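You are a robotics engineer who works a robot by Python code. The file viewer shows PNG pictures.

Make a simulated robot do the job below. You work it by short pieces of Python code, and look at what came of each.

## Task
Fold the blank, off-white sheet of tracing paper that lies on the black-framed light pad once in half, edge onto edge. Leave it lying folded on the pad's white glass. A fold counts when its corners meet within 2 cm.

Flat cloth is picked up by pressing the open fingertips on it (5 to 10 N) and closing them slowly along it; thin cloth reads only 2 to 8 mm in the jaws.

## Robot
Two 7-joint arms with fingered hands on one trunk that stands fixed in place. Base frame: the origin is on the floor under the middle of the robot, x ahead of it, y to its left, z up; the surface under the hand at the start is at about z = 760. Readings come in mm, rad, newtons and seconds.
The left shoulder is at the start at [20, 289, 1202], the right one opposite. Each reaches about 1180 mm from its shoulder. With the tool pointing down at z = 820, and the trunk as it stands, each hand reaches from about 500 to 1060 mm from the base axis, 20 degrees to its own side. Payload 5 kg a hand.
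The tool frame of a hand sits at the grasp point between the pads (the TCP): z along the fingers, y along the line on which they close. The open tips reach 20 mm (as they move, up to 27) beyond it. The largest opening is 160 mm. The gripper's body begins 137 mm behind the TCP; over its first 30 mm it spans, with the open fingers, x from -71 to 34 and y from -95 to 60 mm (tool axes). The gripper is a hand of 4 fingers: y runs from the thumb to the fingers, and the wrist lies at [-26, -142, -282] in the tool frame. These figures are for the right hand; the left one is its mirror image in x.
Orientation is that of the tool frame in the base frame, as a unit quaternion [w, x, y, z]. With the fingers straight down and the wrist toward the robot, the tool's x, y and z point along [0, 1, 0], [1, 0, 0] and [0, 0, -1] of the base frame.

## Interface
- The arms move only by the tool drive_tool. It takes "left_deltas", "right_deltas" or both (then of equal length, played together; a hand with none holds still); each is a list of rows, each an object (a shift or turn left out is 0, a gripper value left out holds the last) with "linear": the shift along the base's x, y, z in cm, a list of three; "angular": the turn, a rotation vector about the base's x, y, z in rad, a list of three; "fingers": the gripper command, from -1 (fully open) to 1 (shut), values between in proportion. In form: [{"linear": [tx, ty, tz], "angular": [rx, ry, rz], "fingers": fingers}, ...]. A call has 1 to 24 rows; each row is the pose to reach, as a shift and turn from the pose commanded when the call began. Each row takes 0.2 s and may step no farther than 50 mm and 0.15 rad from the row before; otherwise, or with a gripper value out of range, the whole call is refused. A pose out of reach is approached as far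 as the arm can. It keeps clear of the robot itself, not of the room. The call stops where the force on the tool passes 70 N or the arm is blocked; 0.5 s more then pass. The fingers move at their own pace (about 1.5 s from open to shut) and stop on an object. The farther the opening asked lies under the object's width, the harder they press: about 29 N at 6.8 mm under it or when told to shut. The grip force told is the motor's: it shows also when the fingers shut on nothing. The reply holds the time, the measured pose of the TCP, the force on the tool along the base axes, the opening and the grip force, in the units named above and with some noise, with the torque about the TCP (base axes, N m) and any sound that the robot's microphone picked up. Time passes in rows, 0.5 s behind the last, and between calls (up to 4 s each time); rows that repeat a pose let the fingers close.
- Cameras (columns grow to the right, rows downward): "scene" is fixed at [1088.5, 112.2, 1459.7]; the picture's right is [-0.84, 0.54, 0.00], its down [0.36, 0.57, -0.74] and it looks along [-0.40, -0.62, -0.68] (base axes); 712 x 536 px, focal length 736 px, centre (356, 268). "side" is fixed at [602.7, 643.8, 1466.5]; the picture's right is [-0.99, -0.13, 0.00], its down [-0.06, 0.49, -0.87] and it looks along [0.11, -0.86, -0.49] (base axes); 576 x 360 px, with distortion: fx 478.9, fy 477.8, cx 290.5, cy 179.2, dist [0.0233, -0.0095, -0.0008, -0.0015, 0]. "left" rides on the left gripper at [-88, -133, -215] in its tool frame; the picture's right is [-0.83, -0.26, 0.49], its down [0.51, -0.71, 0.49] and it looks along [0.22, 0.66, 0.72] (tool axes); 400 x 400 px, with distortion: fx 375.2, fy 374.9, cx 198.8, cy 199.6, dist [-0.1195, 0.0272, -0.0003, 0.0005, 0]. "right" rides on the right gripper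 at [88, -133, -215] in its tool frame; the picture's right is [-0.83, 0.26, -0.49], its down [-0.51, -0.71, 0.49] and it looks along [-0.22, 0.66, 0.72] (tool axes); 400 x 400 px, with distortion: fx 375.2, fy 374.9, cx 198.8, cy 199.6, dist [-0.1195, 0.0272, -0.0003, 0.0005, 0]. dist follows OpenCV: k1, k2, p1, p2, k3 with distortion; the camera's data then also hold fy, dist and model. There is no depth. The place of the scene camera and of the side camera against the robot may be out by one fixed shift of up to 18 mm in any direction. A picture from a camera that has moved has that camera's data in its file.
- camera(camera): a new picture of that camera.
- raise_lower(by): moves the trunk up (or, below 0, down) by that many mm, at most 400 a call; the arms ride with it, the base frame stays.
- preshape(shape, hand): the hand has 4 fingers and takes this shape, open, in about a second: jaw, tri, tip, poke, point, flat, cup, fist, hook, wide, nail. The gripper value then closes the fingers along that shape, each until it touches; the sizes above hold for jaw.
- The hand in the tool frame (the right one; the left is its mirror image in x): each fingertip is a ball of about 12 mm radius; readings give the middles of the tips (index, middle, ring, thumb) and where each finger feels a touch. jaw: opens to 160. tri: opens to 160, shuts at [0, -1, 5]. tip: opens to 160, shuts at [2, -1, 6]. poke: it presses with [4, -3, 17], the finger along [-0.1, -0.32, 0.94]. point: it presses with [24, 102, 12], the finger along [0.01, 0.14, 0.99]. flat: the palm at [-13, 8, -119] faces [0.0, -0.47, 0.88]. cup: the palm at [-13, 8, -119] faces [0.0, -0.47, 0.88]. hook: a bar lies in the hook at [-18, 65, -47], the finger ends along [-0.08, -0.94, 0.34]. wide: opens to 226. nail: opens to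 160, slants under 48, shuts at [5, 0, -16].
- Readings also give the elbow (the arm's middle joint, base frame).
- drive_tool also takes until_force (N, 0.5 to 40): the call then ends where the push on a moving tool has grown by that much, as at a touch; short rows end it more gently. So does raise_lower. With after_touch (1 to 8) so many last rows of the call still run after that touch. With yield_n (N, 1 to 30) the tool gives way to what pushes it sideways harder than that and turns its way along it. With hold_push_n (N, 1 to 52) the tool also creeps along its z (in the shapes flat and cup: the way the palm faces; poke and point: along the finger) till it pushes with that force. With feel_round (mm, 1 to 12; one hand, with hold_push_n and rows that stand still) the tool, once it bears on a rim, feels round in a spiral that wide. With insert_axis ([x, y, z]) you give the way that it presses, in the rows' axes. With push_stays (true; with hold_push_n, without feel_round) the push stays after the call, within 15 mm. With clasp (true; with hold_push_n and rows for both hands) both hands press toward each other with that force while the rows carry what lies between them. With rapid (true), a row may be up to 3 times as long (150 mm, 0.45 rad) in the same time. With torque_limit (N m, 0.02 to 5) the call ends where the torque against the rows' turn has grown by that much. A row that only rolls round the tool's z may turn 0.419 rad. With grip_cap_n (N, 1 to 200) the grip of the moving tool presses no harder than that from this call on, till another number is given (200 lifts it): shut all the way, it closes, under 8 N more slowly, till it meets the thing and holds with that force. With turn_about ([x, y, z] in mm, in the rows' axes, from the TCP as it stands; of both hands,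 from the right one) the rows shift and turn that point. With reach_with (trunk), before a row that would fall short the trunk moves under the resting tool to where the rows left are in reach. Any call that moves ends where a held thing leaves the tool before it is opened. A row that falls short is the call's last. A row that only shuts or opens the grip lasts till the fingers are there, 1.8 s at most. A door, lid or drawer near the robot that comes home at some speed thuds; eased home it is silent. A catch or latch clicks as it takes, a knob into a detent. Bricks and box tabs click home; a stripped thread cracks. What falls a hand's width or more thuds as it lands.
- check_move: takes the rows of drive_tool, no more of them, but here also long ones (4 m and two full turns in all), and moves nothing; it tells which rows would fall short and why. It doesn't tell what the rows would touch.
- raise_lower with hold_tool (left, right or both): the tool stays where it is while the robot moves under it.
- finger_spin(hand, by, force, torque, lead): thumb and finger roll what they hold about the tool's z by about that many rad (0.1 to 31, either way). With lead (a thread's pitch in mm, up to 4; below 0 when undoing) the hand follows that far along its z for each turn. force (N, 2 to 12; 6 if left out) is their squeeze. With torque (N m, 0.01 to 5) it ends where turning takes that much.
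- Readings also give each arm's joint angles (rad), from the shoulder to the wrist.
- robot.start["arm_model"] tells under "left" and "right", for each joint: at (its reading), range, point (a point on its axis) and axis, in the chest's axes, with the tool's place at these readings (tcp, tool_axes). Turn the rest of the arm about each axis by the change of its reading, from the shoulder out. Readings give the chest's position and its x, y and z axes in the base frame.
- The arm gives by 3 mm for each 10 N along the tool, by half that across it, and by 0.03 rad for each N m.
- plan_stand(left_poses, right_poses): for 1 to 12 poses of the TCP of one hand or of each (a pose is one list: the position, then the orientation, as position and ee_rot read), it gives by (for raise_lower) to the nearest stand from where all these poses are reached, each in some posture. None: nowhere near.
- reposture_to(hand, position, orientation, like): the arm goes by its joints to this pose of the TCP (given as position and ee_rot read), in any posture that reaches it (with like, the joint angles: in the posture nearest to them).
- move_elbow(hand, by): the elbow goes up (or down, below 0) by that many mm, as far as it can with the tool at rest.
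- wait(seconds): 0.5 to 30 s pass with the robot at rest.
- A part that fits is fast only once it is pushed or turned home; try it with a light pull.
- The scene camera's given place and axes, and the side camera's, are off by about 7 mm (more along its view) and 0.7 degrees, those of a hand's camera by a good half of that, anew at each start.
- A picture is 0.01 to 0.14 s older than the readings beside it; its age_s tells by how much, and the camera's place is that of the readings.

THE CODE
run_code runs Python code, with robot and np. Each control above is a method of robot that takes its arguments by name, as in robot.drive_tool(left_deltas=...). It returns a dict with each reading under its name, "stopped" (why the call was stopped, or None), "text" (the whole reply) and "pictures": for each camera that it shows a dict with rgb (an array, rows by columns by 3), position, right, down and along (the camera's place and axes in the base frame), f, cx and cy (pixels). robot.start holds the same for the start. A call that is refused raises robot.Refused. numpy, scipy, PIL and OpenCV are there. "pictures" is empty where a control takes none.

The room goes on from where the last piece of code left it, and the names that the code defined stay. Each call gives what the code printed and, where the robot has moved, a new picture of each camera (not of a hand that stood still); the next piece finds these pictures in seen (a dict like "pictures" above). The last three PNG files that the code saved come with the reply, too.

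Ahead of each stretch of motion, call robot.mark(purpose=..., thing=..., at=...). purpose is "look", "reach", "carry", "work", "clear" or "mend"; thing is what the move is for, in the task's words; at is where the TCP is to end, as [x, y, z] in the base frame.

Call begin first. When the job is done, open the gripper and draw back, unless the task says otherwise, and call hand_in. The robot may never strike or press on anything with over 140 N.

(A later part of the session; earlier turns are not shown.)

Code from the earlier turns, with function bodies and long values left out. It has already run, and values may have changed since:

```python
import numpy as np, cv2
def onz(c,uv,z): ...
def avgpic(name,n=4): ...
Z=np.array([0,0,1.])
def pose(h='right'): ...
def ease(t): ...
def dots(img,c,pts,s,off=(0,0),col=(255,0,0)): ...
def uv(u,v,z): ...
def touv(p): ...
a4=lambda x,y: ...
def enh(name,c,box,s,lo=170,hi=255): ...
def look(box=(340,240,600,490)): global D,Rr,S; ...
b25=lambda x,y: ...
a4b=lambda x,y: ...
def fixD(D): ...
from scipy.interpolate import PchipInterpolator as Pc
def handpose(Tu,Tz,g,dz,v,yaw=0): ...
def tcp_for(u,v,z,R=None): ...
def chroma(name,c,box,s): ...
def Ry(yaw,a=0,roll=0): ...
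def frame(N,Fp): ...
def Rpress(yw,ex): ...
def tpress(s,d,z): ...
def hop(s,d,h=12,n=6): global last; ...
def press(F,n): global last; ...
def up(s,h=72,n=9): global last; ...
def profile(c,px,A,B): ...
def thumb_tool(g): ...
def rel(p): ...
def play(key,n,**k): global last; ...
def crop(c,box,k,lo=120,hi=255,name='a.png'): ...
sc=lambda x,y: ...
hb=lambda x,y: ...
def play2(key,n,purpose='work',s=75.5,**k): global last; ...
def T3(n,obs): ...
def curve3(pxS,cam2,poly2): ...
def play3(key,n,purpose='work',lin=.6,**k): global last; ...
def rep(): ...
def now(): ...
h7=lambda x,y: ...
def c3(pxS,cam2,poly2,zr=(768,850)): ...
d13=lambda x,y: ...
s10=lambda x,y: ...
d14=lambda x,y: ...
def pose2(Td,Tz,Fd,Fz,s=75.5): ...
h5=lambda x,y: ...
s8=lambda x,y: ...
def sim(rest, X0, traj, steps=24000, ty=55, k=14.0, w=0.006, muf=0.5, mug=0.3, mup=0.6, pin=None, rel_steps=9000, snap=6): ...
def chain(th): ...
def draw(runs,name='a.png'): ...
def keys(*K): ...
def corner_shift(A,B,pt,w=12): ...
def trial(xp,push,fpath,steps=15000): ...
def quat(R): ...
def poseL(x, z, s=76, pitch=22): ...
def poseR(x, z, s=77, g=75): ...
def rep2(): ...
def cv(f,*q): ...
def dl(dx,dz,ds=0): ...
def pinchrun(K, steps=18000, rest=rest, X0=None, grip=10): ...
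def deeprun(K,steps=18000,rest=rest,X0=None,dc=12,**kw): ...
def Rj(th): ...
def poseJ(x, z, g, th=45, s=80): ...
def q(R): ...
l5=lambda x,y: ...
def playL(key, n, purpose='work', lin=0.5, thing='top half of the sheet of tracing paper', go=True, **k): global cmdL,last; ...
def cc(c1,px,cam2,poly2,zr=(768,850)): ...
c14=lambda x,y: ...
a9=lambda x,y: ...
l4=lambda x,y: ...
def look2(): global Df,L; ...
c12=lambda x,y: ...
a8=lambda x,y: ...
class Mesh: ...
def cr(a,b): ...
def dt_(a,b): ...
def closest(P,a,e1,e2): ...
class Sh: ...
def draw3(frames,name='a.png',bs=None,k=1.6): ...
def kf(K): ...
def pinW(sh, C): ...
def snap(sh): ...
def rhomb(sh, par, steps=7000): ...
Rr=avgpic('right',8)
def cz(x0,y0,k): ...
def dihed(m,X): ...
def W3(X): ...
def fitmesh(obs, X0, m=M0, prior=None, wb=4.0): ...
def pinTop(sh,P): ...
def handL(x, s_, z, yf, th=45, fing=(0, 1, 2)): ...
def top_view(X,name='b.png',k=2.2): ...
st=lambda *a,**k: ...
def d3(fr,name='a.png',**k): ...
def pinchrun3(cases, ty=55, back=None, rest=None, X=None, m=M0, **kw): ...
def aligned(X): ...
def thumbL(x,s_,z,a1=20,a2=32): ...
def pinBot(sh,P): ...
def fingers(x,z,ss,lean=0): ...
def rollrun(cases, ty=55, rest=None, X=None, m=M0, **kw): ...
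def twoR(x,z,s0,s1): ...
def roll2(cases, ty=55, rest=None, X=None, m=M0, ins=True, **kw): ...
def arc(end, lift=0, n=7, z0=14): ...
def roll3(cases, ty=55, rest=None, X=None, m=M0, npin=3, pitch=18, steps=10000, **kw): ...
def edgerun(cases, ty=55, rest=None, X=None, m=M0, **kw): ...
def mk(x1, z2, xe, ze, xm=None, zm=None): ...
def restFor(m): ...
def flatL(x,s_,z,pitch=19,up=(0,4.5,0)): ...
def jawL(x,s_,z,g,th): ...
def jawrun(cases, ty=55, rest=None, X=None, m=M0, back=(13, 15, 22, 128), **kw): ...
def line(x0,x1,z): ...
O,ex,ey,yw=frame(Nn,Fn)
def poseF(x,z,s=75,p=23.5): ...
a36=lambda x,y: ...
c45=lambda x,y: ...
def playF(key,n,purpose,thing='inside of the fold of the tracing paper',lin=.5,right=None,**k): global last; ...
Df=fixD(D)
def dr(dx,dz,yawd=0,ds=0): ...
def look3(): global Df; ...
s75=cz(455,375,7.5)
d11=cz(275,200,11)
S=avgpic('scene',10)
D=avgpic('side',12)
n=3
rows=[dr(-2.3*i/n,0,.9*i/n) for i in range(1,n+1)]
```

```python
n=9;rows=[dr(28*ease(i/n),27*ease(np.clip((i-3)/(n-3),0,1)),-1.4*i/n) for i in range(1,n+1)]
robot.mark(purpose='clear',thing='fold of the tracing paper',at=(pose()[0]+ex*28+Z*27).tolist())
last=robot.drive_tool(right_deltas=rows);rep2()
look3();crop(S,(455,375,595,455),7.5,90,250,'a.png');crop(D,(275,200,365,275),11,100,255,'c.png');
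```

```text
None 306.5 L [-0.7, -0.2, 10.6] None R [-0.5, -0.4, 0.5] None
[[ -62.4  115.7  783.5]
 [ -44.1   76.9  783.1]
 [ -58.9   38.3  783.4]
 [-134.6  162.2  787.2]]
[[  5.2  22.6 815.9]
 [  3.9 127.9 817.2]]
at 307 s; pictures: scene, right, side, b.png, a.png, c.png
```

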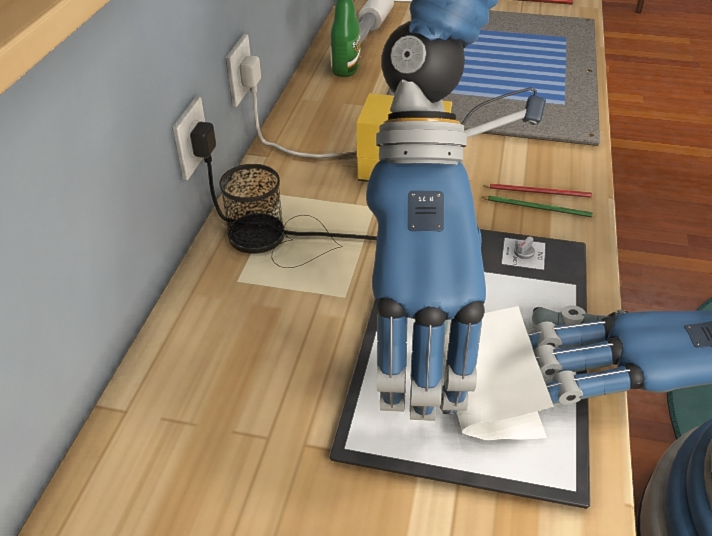

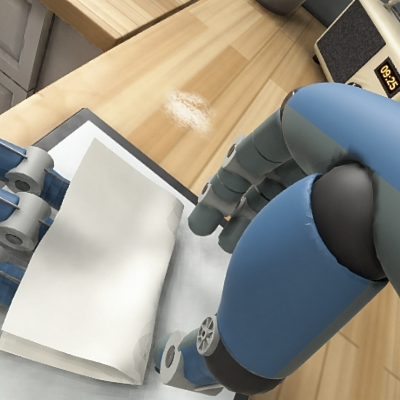

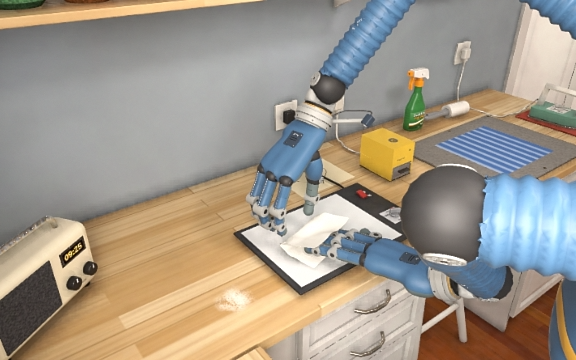

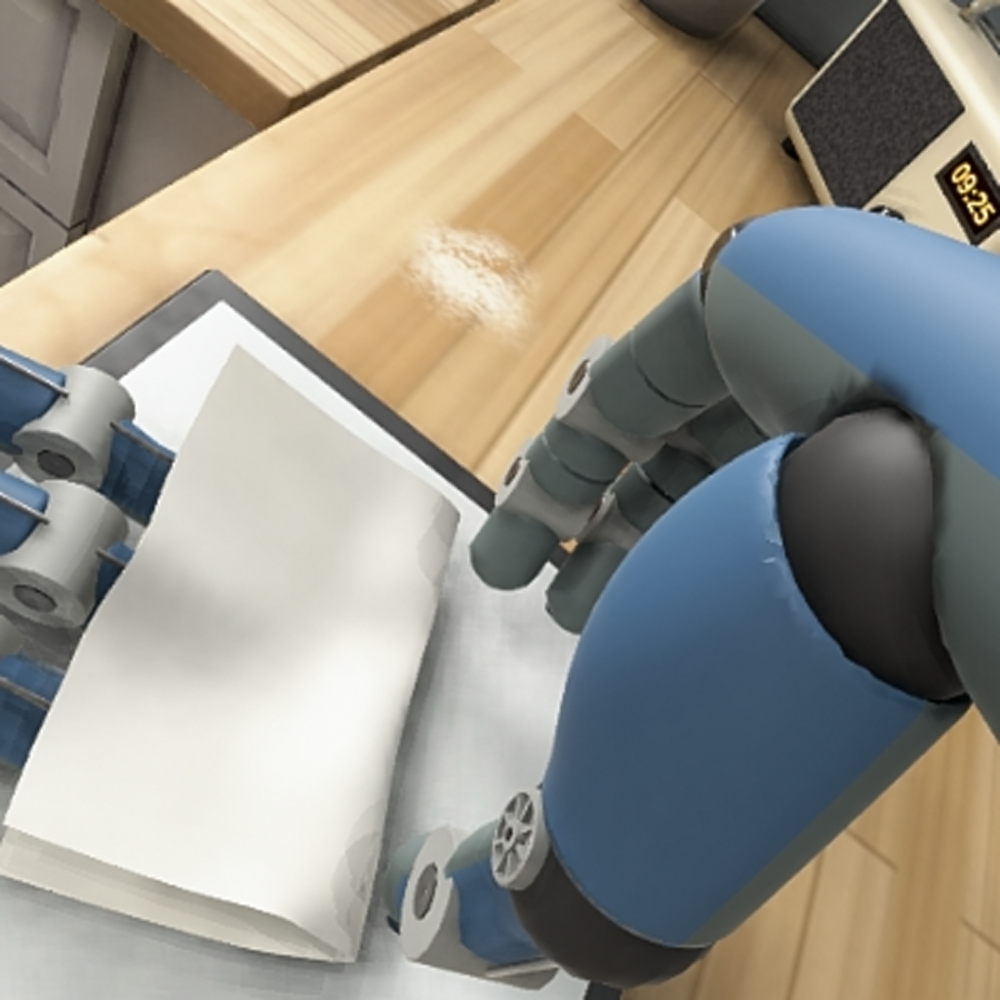

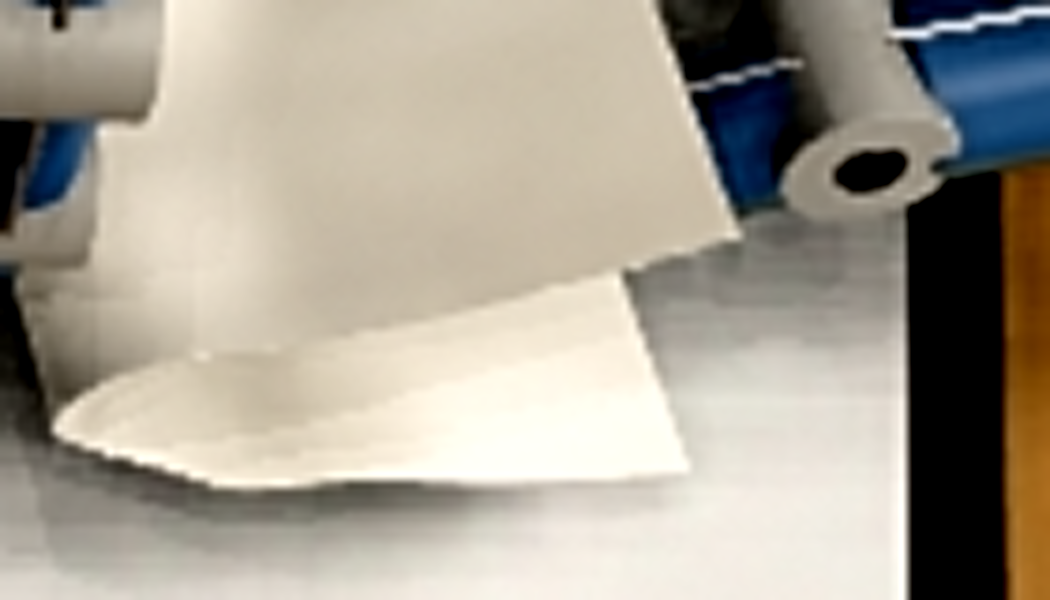

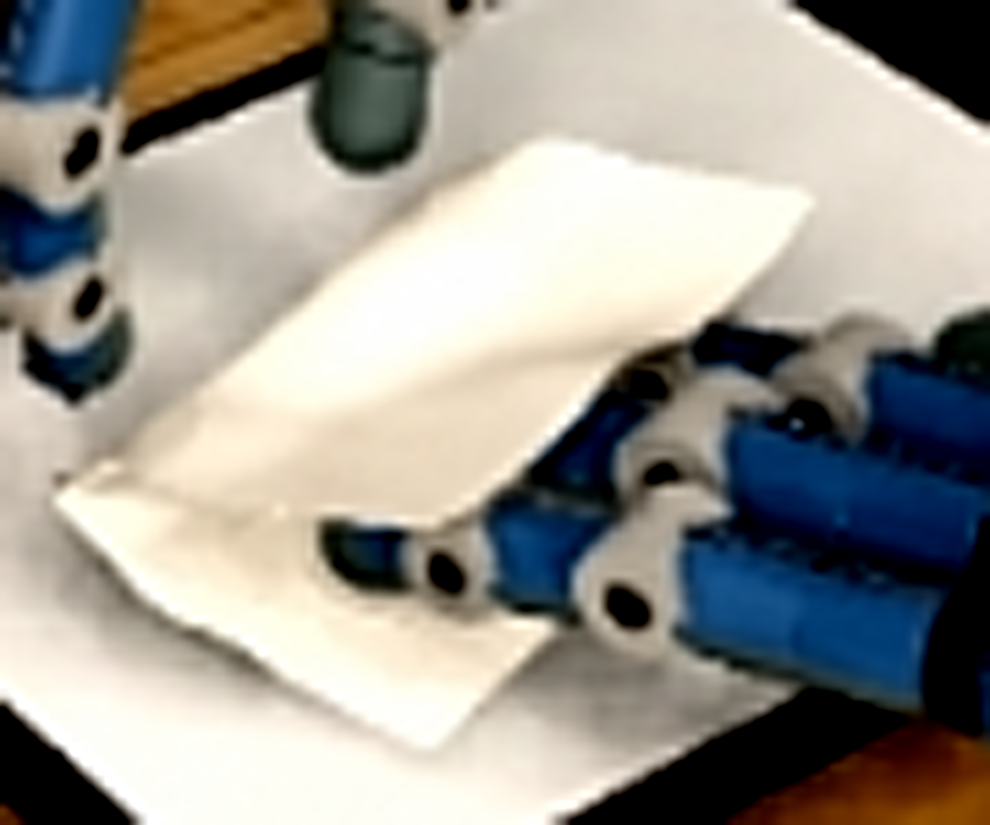

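```python
import inspect,time
look();rep2()
```

```text
None 306.5 L [-0.7, -0.2, 10.6] None R [-0.5, -0.4, 0.5] None
[[ -62.4  115.7  783.5]
 [ -44.1   76.9  783.1]
 [ -58.9   38.3  783.4]
 [-134.6  162.2  787.2]]
[[  5.2  22.6 815.9]
 [  3.9 127.9 817.2]]
at 307 s; pictures: a.png, b.png, c.png
```

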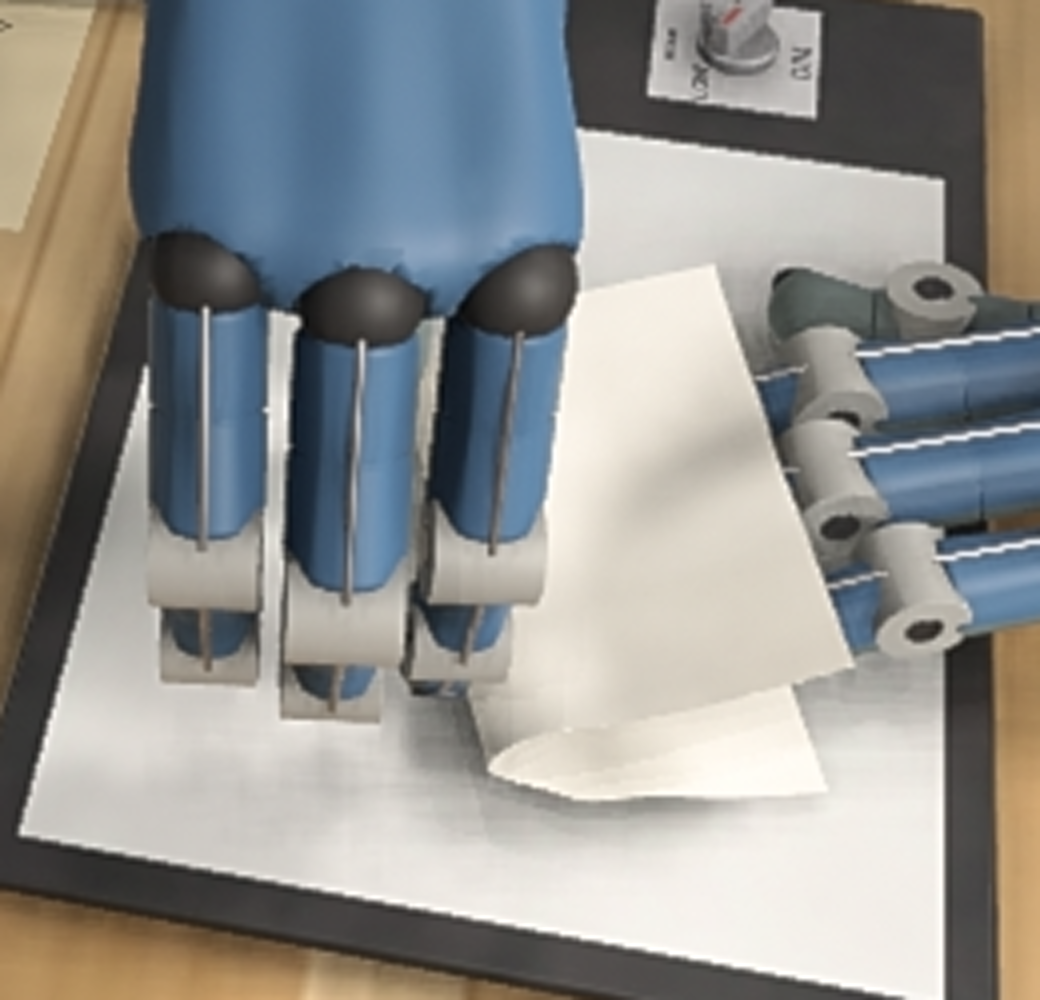

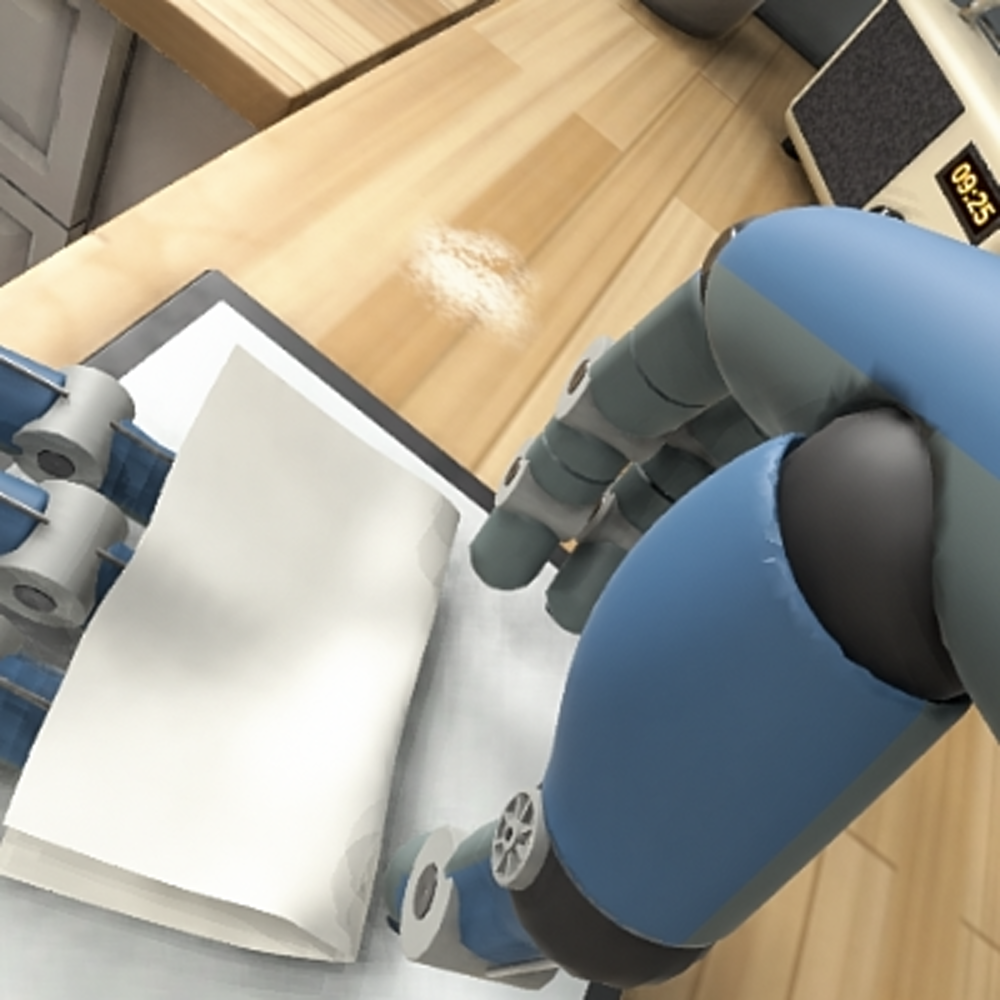

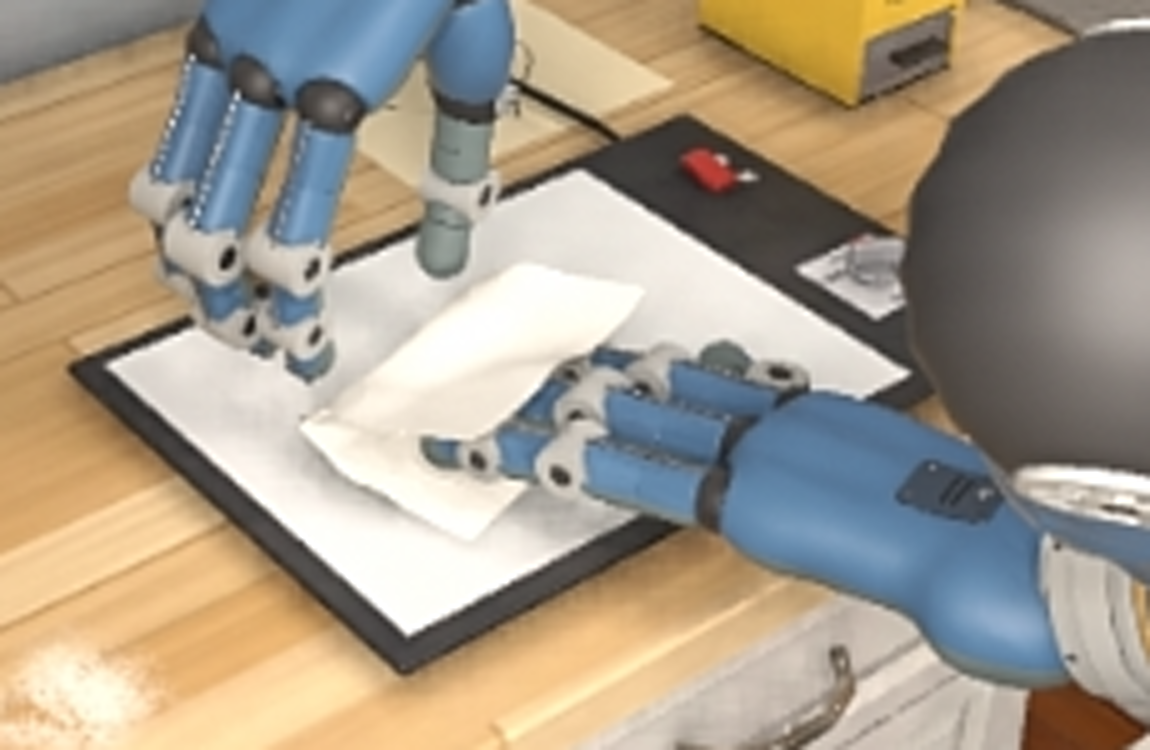

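```python
Df=fixD(D)
A0=O+Z*771.5;B0=A0-ex*100
print('near top',profile(S,[a4(*q) for q in [(488,770),(500,755),(530,738),(560,730),(620,720),(700,700),(853,660)]],A0,B0).round(1))
print('near bot',profile(S,[a4(*q) for q in [(540,790),(590,800),(700,797),(826,790)]],A0,B0).round(1))
A1=A0+ey*151;B1=B0+ey*151
print('far top',profile(Rr,[b25(*q) for q in [(358,960),(330,938),(292,914),(200,885),(100,855),(5,826)]],A1,B1).round(1))
print('far bot',profile(Rr,[b25(*q) for q in [(300,960),(240,953),(150,925),(5,880)]],A1,B1).round(1))
crop(S,(440,380,570,460),8,90,250,'a.png');crop(Rr,(0,300,170,400),6,120,255,'b.png');crop(D,(270,200,355,275),12,100,255,'c.png')
```

```text
near top [[  6.1 794.9]
 [  8.7 801.5]
 [ 16.  808.4]
 [ 23.8 811.2]
 [ 39.5 814. ]
 [ 60.1 820.8]
 [ 98.6 834.3]]
near bot [[ 21.4 784.1]
 [ 35.9 777.9]
 [ 66.7 776. ]
 [101.9 775.6]]
far top [[ 10.1 812.6]
 [ 22.2 825.2]
 [ 34.7 835.3]
 [ 54.8 833.7]
 [ 75.5 829.7]
 [ 95.1 825.3]]
far bot [[ 18.  792.7]
 [ 29.9 778.1]
 [ 54.  776.6]
 [ 91.1 770.9]]
at 307 s; pictures: a.png, b.png, c.png
```

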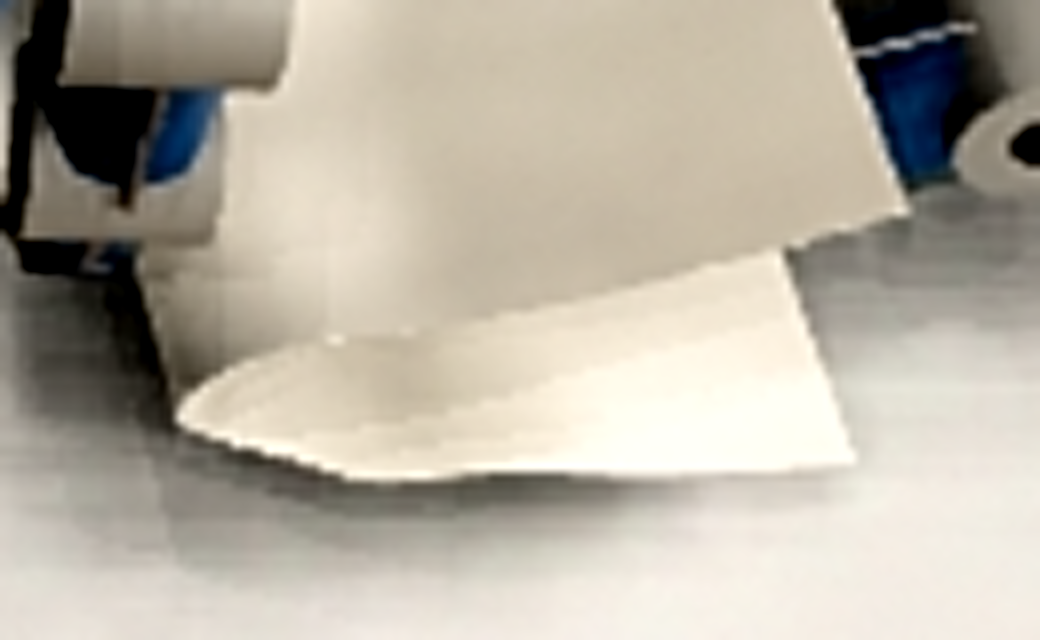

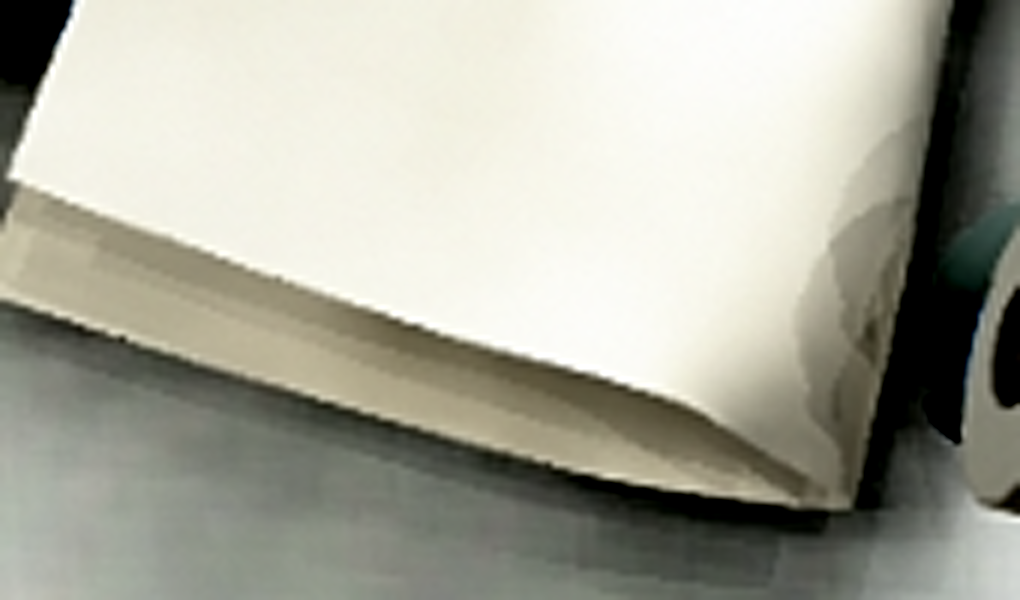

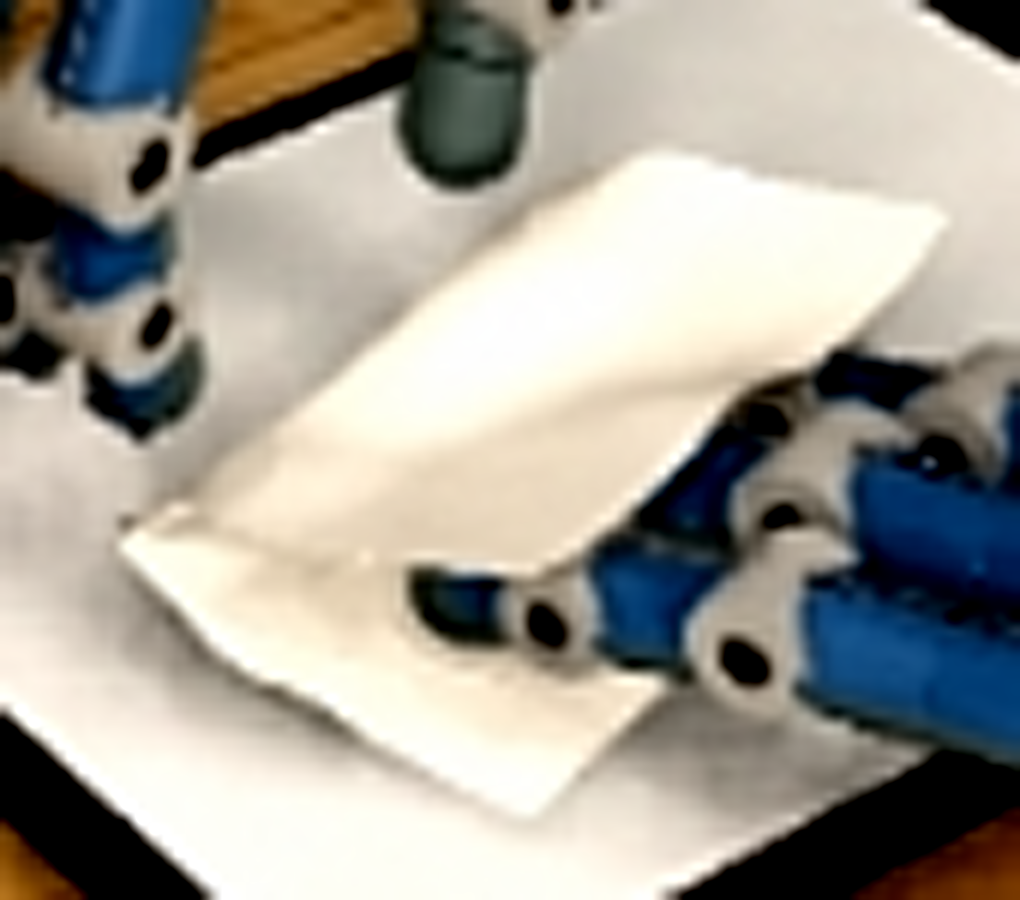

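```python
f=Pc([0,.35,.7,1],np.array([[0,0],[-5,10],[-20,10],[-23,1.5]],float))
rows=[dr(*f(ease(i/6))) for i in range(1,7)]
robot.mark(purpose='reach',thing='fold of the tracing paper',at=(pose()[0]-ex*23+Z*1.5).tolist())
last=robot.drive_tool(right_deltas=rows);rep2()
f=Pc([0,.22,.4,1],np.array([[0,0],[0,9],[-10,11],[-88,11]],float))
rows=[dl(*f(.5*i/12+.5*ease(i/12))) for i in range(1,13)]
robot.mark(purpose='clear',thing='inside of the fold of the tracing paper',at=(pose('left')[0]-ex*88+Z*3).tolist())
last=robot.drive_tool(left_deltas=rows);rep2()
look()
```

```text
None 308.4 L [0.6, -1.4, 10.5] None R [0.5, -0.2, 0.7] None
[[ -61.7  117.3  783.5]
 [ -43.9   77.4  783.5]
 [ -58.8   38.8  784. ]
 [-134.3  162.8  787.2]]
[[-17.4  23.8 818.1]
 [-18.9 129.1 819.4]]
None 311.5 L [1.5, -0.4, 2.4] [[-21.1, 149.7, -28.6], [19.2, 165.4, -22.0], None, None] R [0.1, 0.0, -0.8] None
[[-145.6  115.6  783.3]
 [-128.5   76.6  783.9]
 [-143.    37.9  784.1]
 [-218.4  161.8  790.6]]
[[-17.4  23.8 817.8]
 [-18.6 129.1 819.1]]
at 311 s; pictures: scene, right, left, side, a.png, b.png, c.png
```

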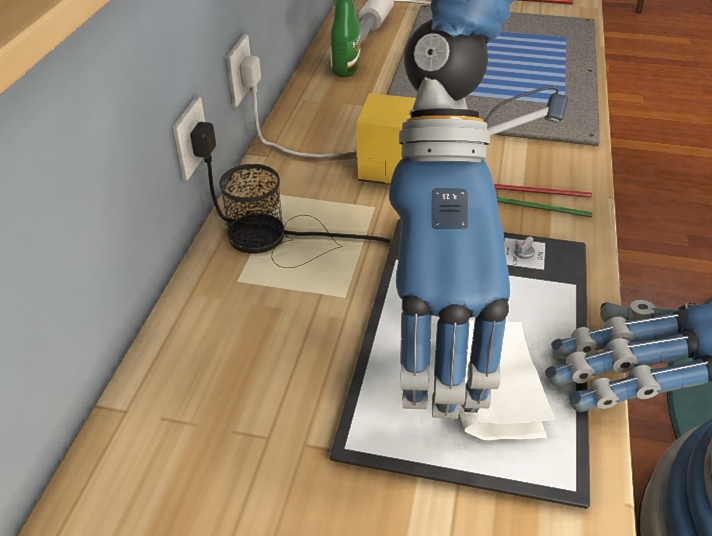

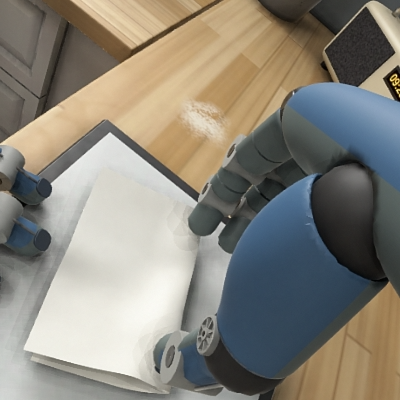

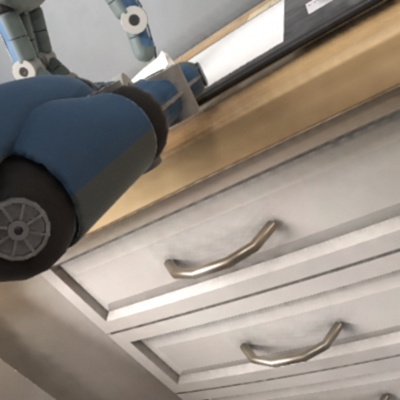

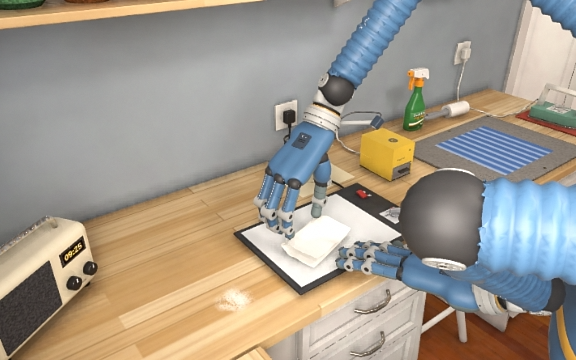

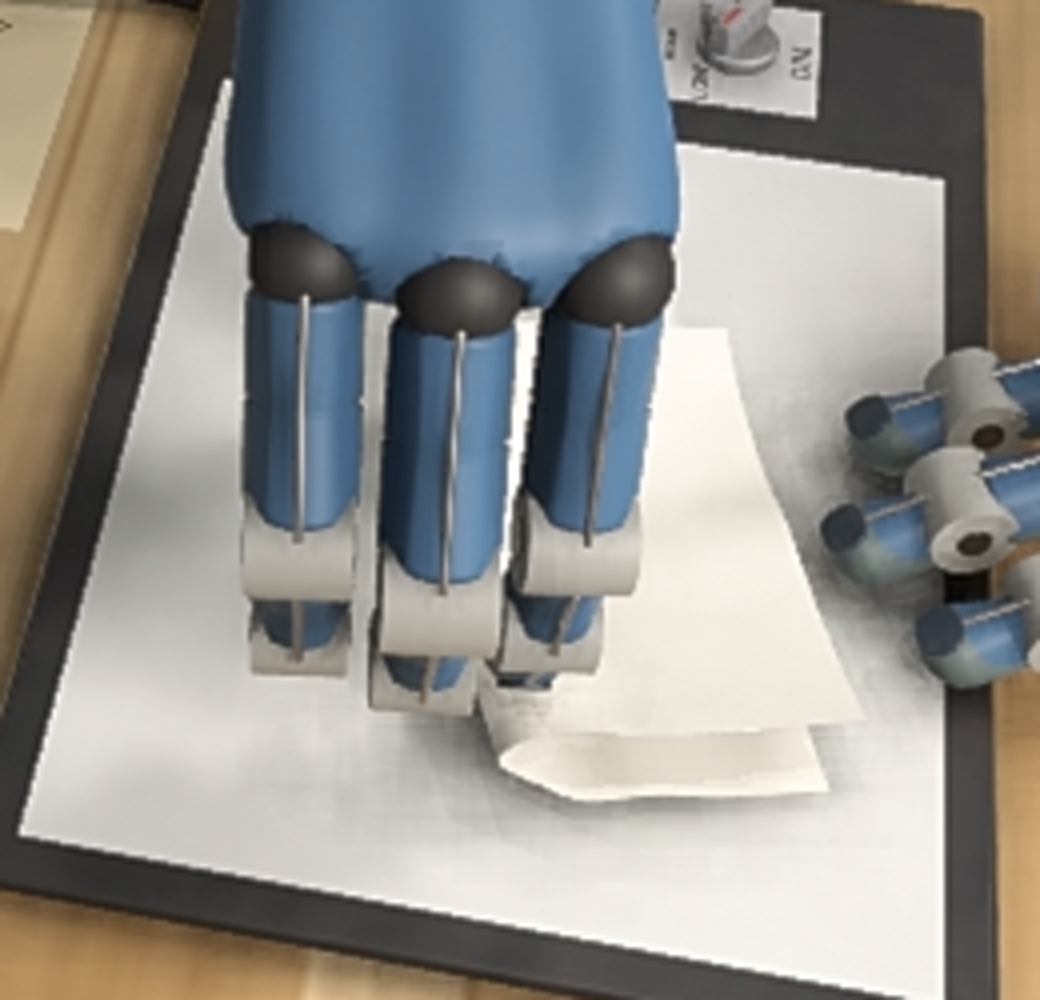

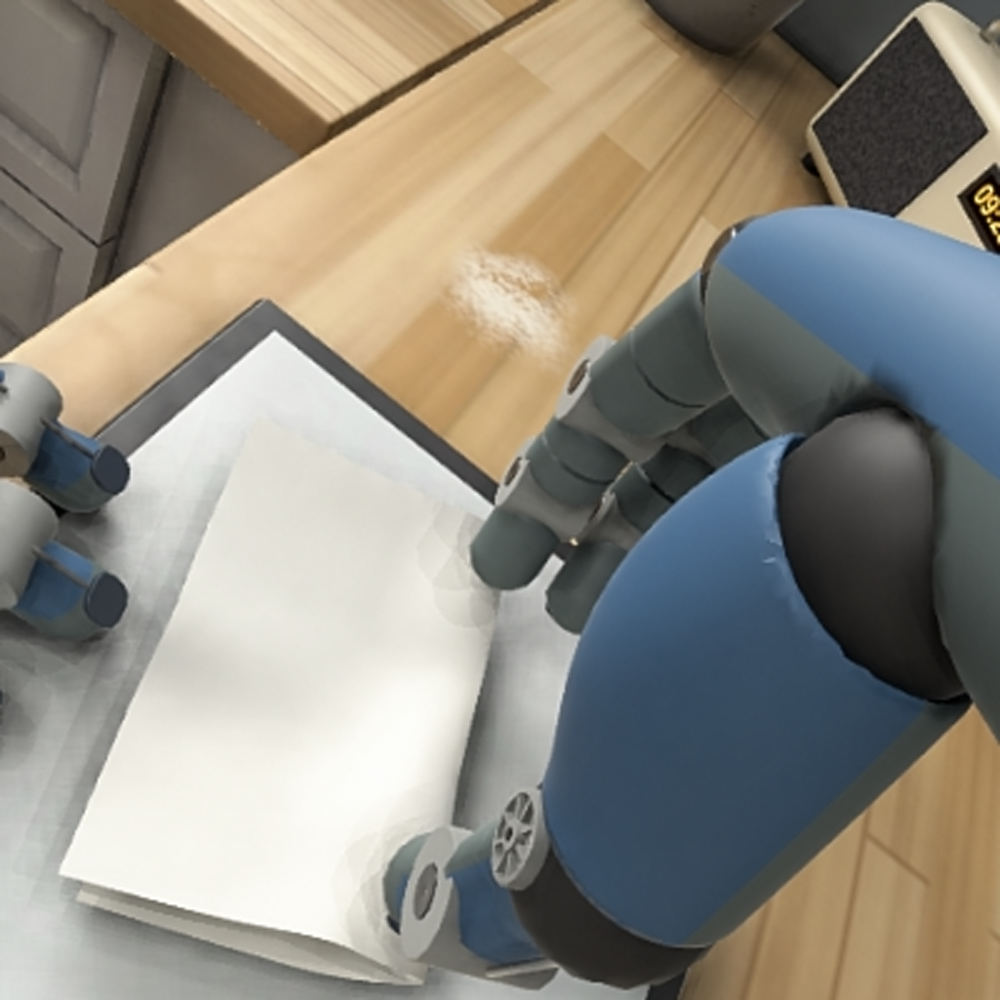

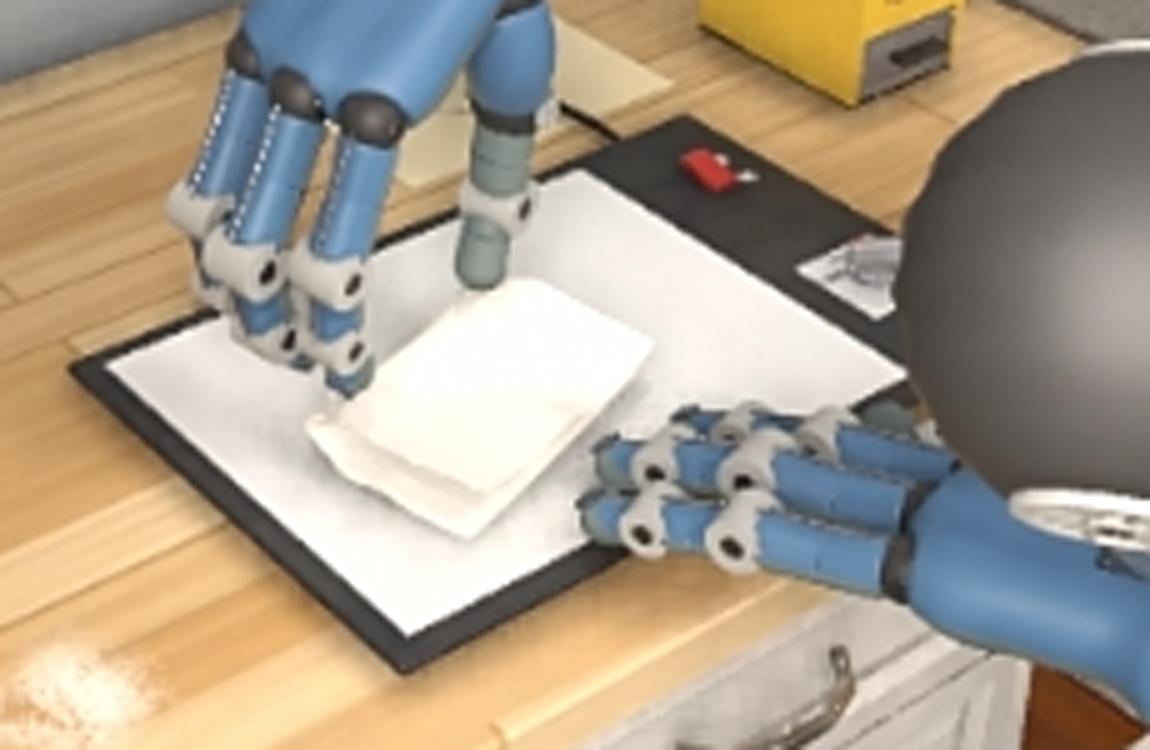

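```python
Df=fixD(D)
Sheld,Rheld,Dheld=S,Rr,Df
robot.mark(purpose='clear',thing='fold of the tracing paper',at=(pose()[0]+ex*14+Z*22).tolist())
last=robot.drive_tool(right_deltas=[dr(14*ease(i/5)**2,22*ease(i/5)) for i in range(1,6)],left_deltas=[dl(-6*ease(i/5),10*ease(i/5)) for i in range(1,6)]);rep2()
look();Df=fixD(D)
crop(S,(440,310,570,450),7,90,250,'a.png');crop(D,(270,200,360,275),12,100,255,'c.png')
```

```text
None 313.0 L [0.6, 0.3, 0.5] None R [0.0, -0.3, 0.5] None
[[-152.3  115.   790.8]
 [-132.6   75.9  789.8]
 [-148.9   36.7  791.2]
 [-224.   160.8  798. ]]
[[ -3.4  21.7 840.7]
 [ -4.6 127.  842.1]]
at 313 s; pictures: scene, right, left, side, b.png, a.png, c.png
```

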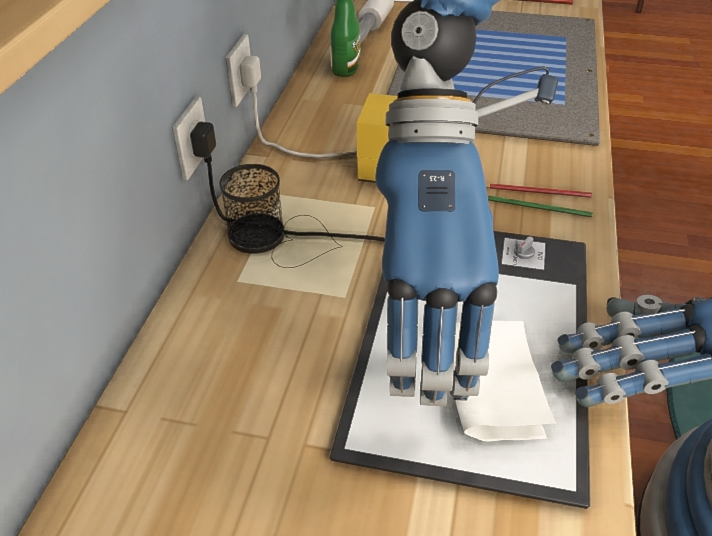

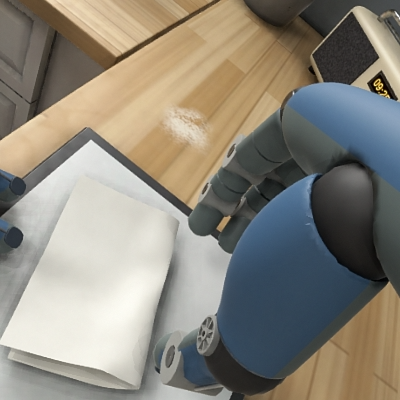

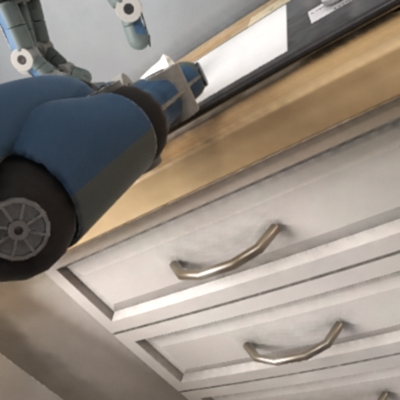

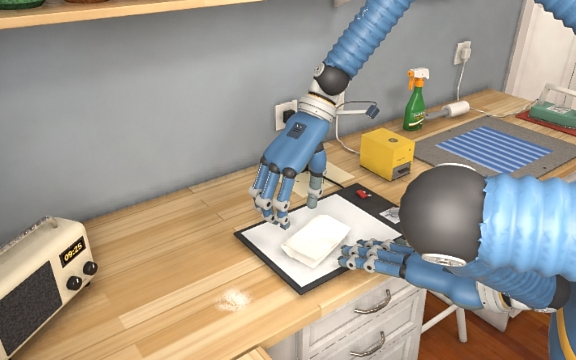

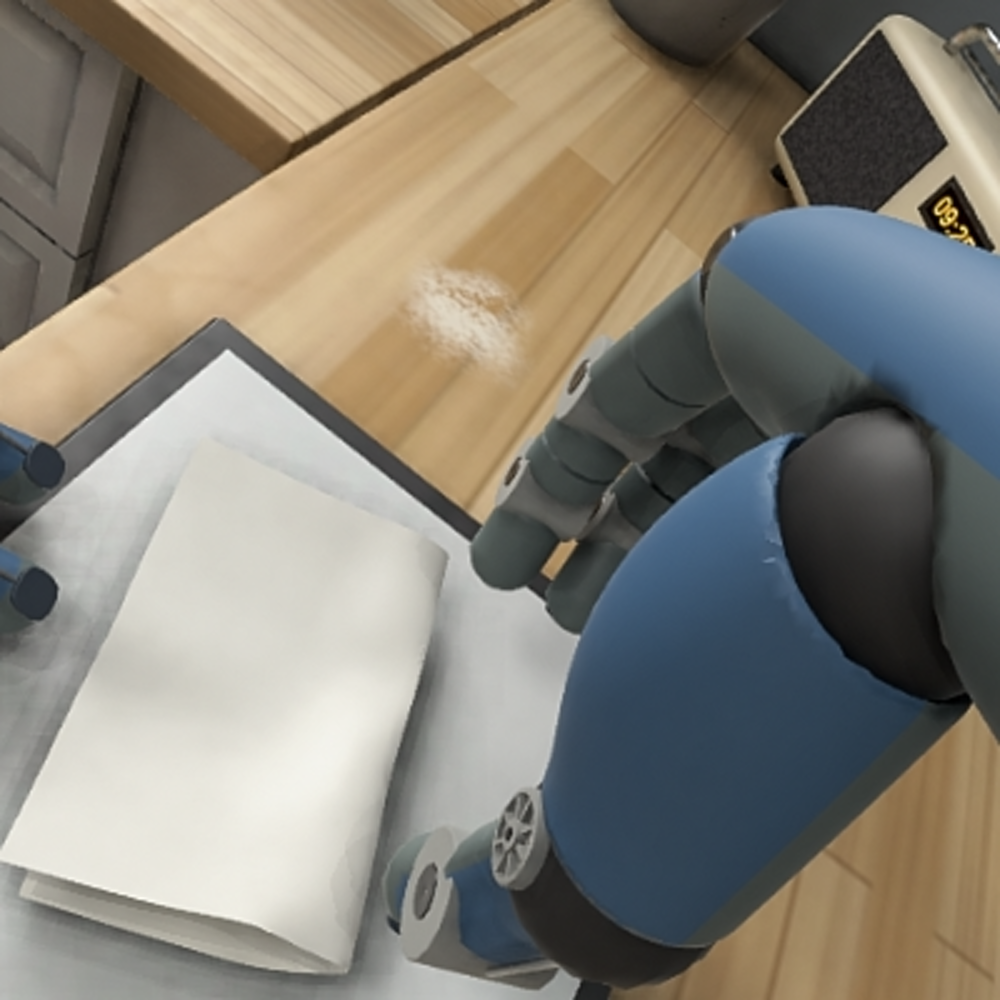

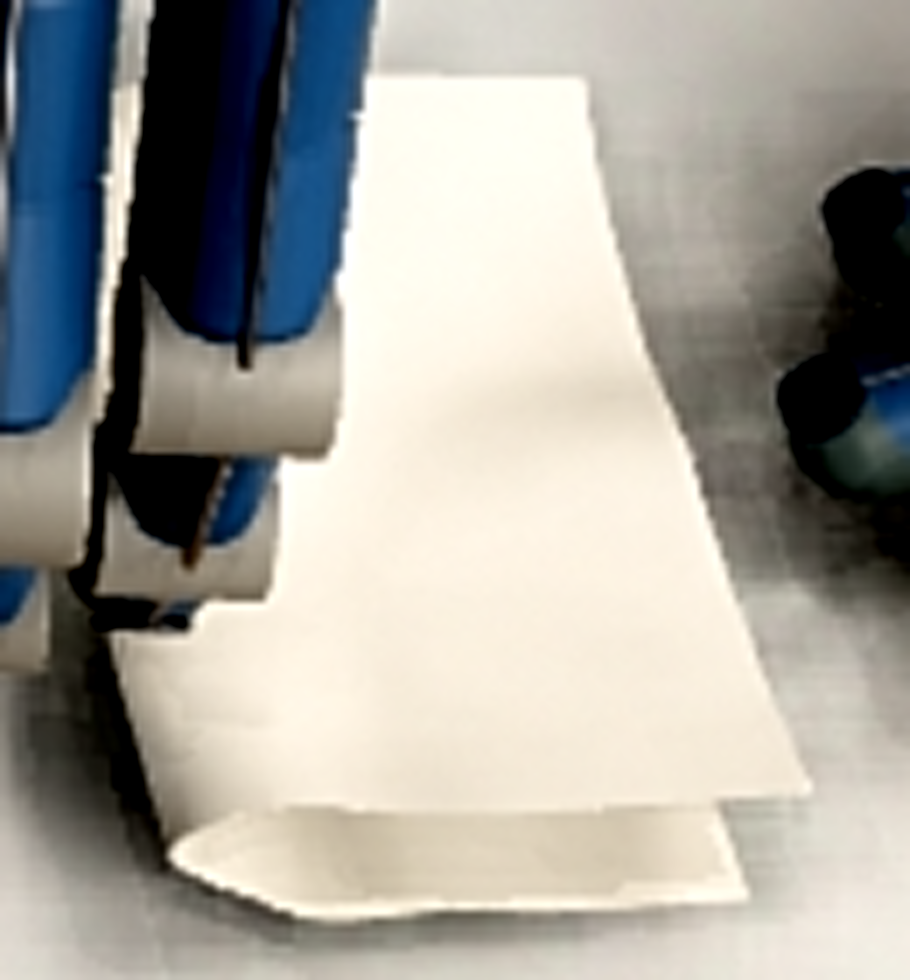

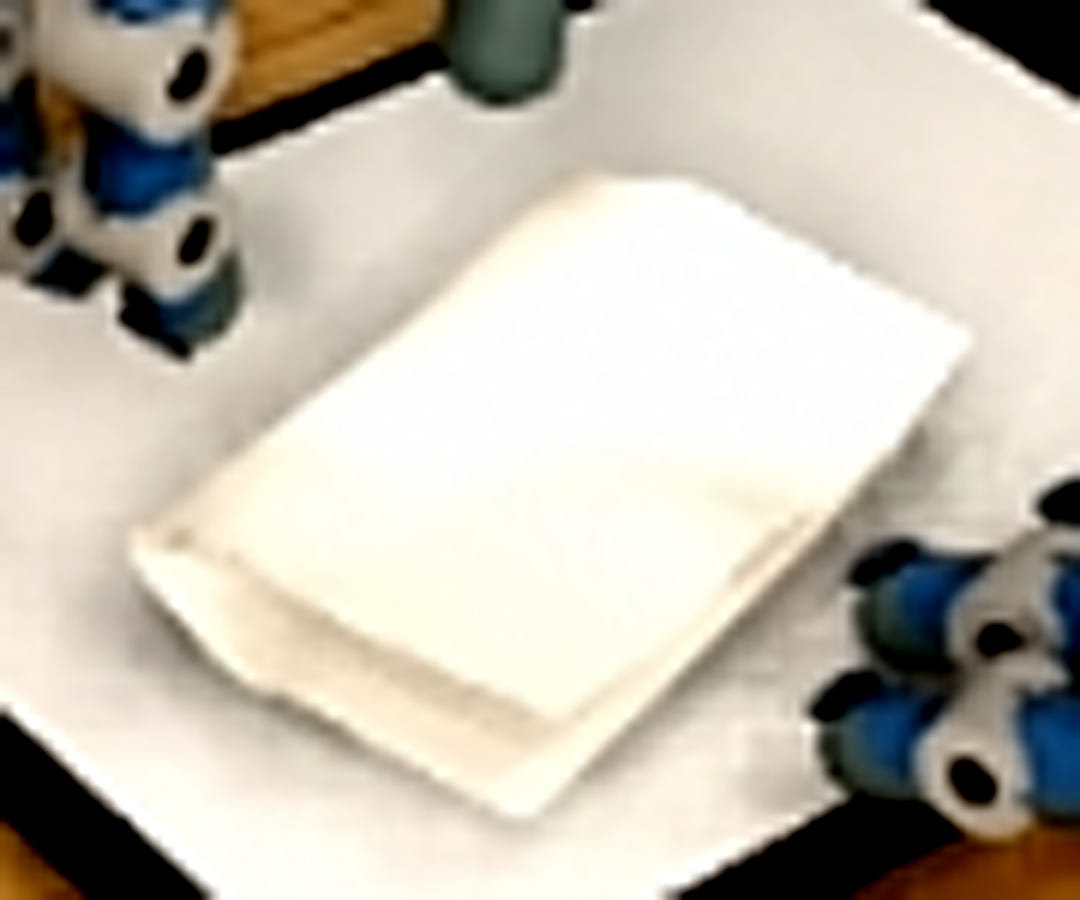

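```python
s7=cz(440,310,7);d12=cz(270,200,12)
nt=T3('near top',[(S,s7((811,793))),(Df,d12((557,722))),(Rr,b25(212,440))])
nt2=T3('near top',[(S,s7((811,793))),(Df,d12((557,722)))])
nt3=T3('near top',[(S,s7((811,793))),(Rr,b25(212,440))])
nb=T3('near bot',[(S,s7((749,897))),(Df,d12((525,822)))])
ft=T3('far top',[(S,s7((586,77))),(Df,d12((975,338))),(Rr,b25(-2,860))])
ft2=T3('far top',[(S,s7((586,77))),(Rr,b25(-2,860))])
ft3=T3('far top',[(S,s7((586,77))),(Df,d12((975,338)))])
for z in (772.5,775,778):print(z,rel(onz(Rr,b25(20,897),z)),rel(onz(S,s7((749,897)),z)))
print(np.linalg.norm(nt2-nb))
A0=O+Z*771.5;B0=A0-ex*100
print('near top',profile(S,[s7(q) for q in [(168,855),(200,830),(250,810),(310,805),(400,810),(500,812),(600,806),(700,800),(811,793)]],A0,B0).round(1))
print('near bot',profile(S,[s7(q) for q in [(230,885),(300,915),(360,918),(450,910),(600,908),(749,897)]],A0,B0).round(1))
```

```text
near top [-104.2    1.9  798.2] [4.2 1.1 4.9]
near top [-107.2   -0.7  801.1] [0.8 0.8]
near top [-103.6    2.   799.3] [4.5 4.5]
near bot [-101.7   -1.8  775.8] [0.8 0.8]
far top [-106.7  149.4  801.5] [2.5 2.3 3.7]
far top [-105.4  148.8  805. ] [2.5 2.5]
far top [-108.7  150.1  801. ] [1.4 1.4]
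772.5 [[-94.4 150.4 772.5]] [[-103.3    1.3  772.5]]
775 [[-94.4 150.8 775. ]] [[-102.4   -0.4  775. ]]
778 [[-94.4 151.3 778. ]] [[-101.3   -2.4  778. ]]
25.883898057793484
near top [[  8.1 795.5]
 [ 12.5 801.5]
 [ 19.7 805.9]
 [ 28.9 806.3]
 [ 43.2 803.5]
 [ 59.  801.4]
 [ 74.5 801.4]
 [ 90.1 801.3]
 [107.5 801.4]]
near bot [[ 18.7 786.4]
 [ 30.8 777.1]
 [ 40.5 775.3]
 [ 54.7 776. ]
 [ 78.9 773.9]
 [102.6 774.4]]
at 313 s; pictures: none, as the robot has not moved
```

```python
Rr=avgpic('right',10);S=avgpic('scene',8);D=avgpic('side',8);Df=fixD(D)
crop(Rr,(0,325,160,400),7,110,250,'a.png');crop(Rr,(70,165,200,260),8,150,235,'b.png');crop(S,(455,410,565,450),10,150,255,'c.png')
print(rel(Rr['position']),rel(S['position']),rel(Df['position']))
```

```text
[[ -97.4  198.7 1059.5]] [[ 141.  -455.3 1459.7]] [[-543.2 -700.8 1466.5]]
at 313 s; pictures: a.png, b.png, c.png
```

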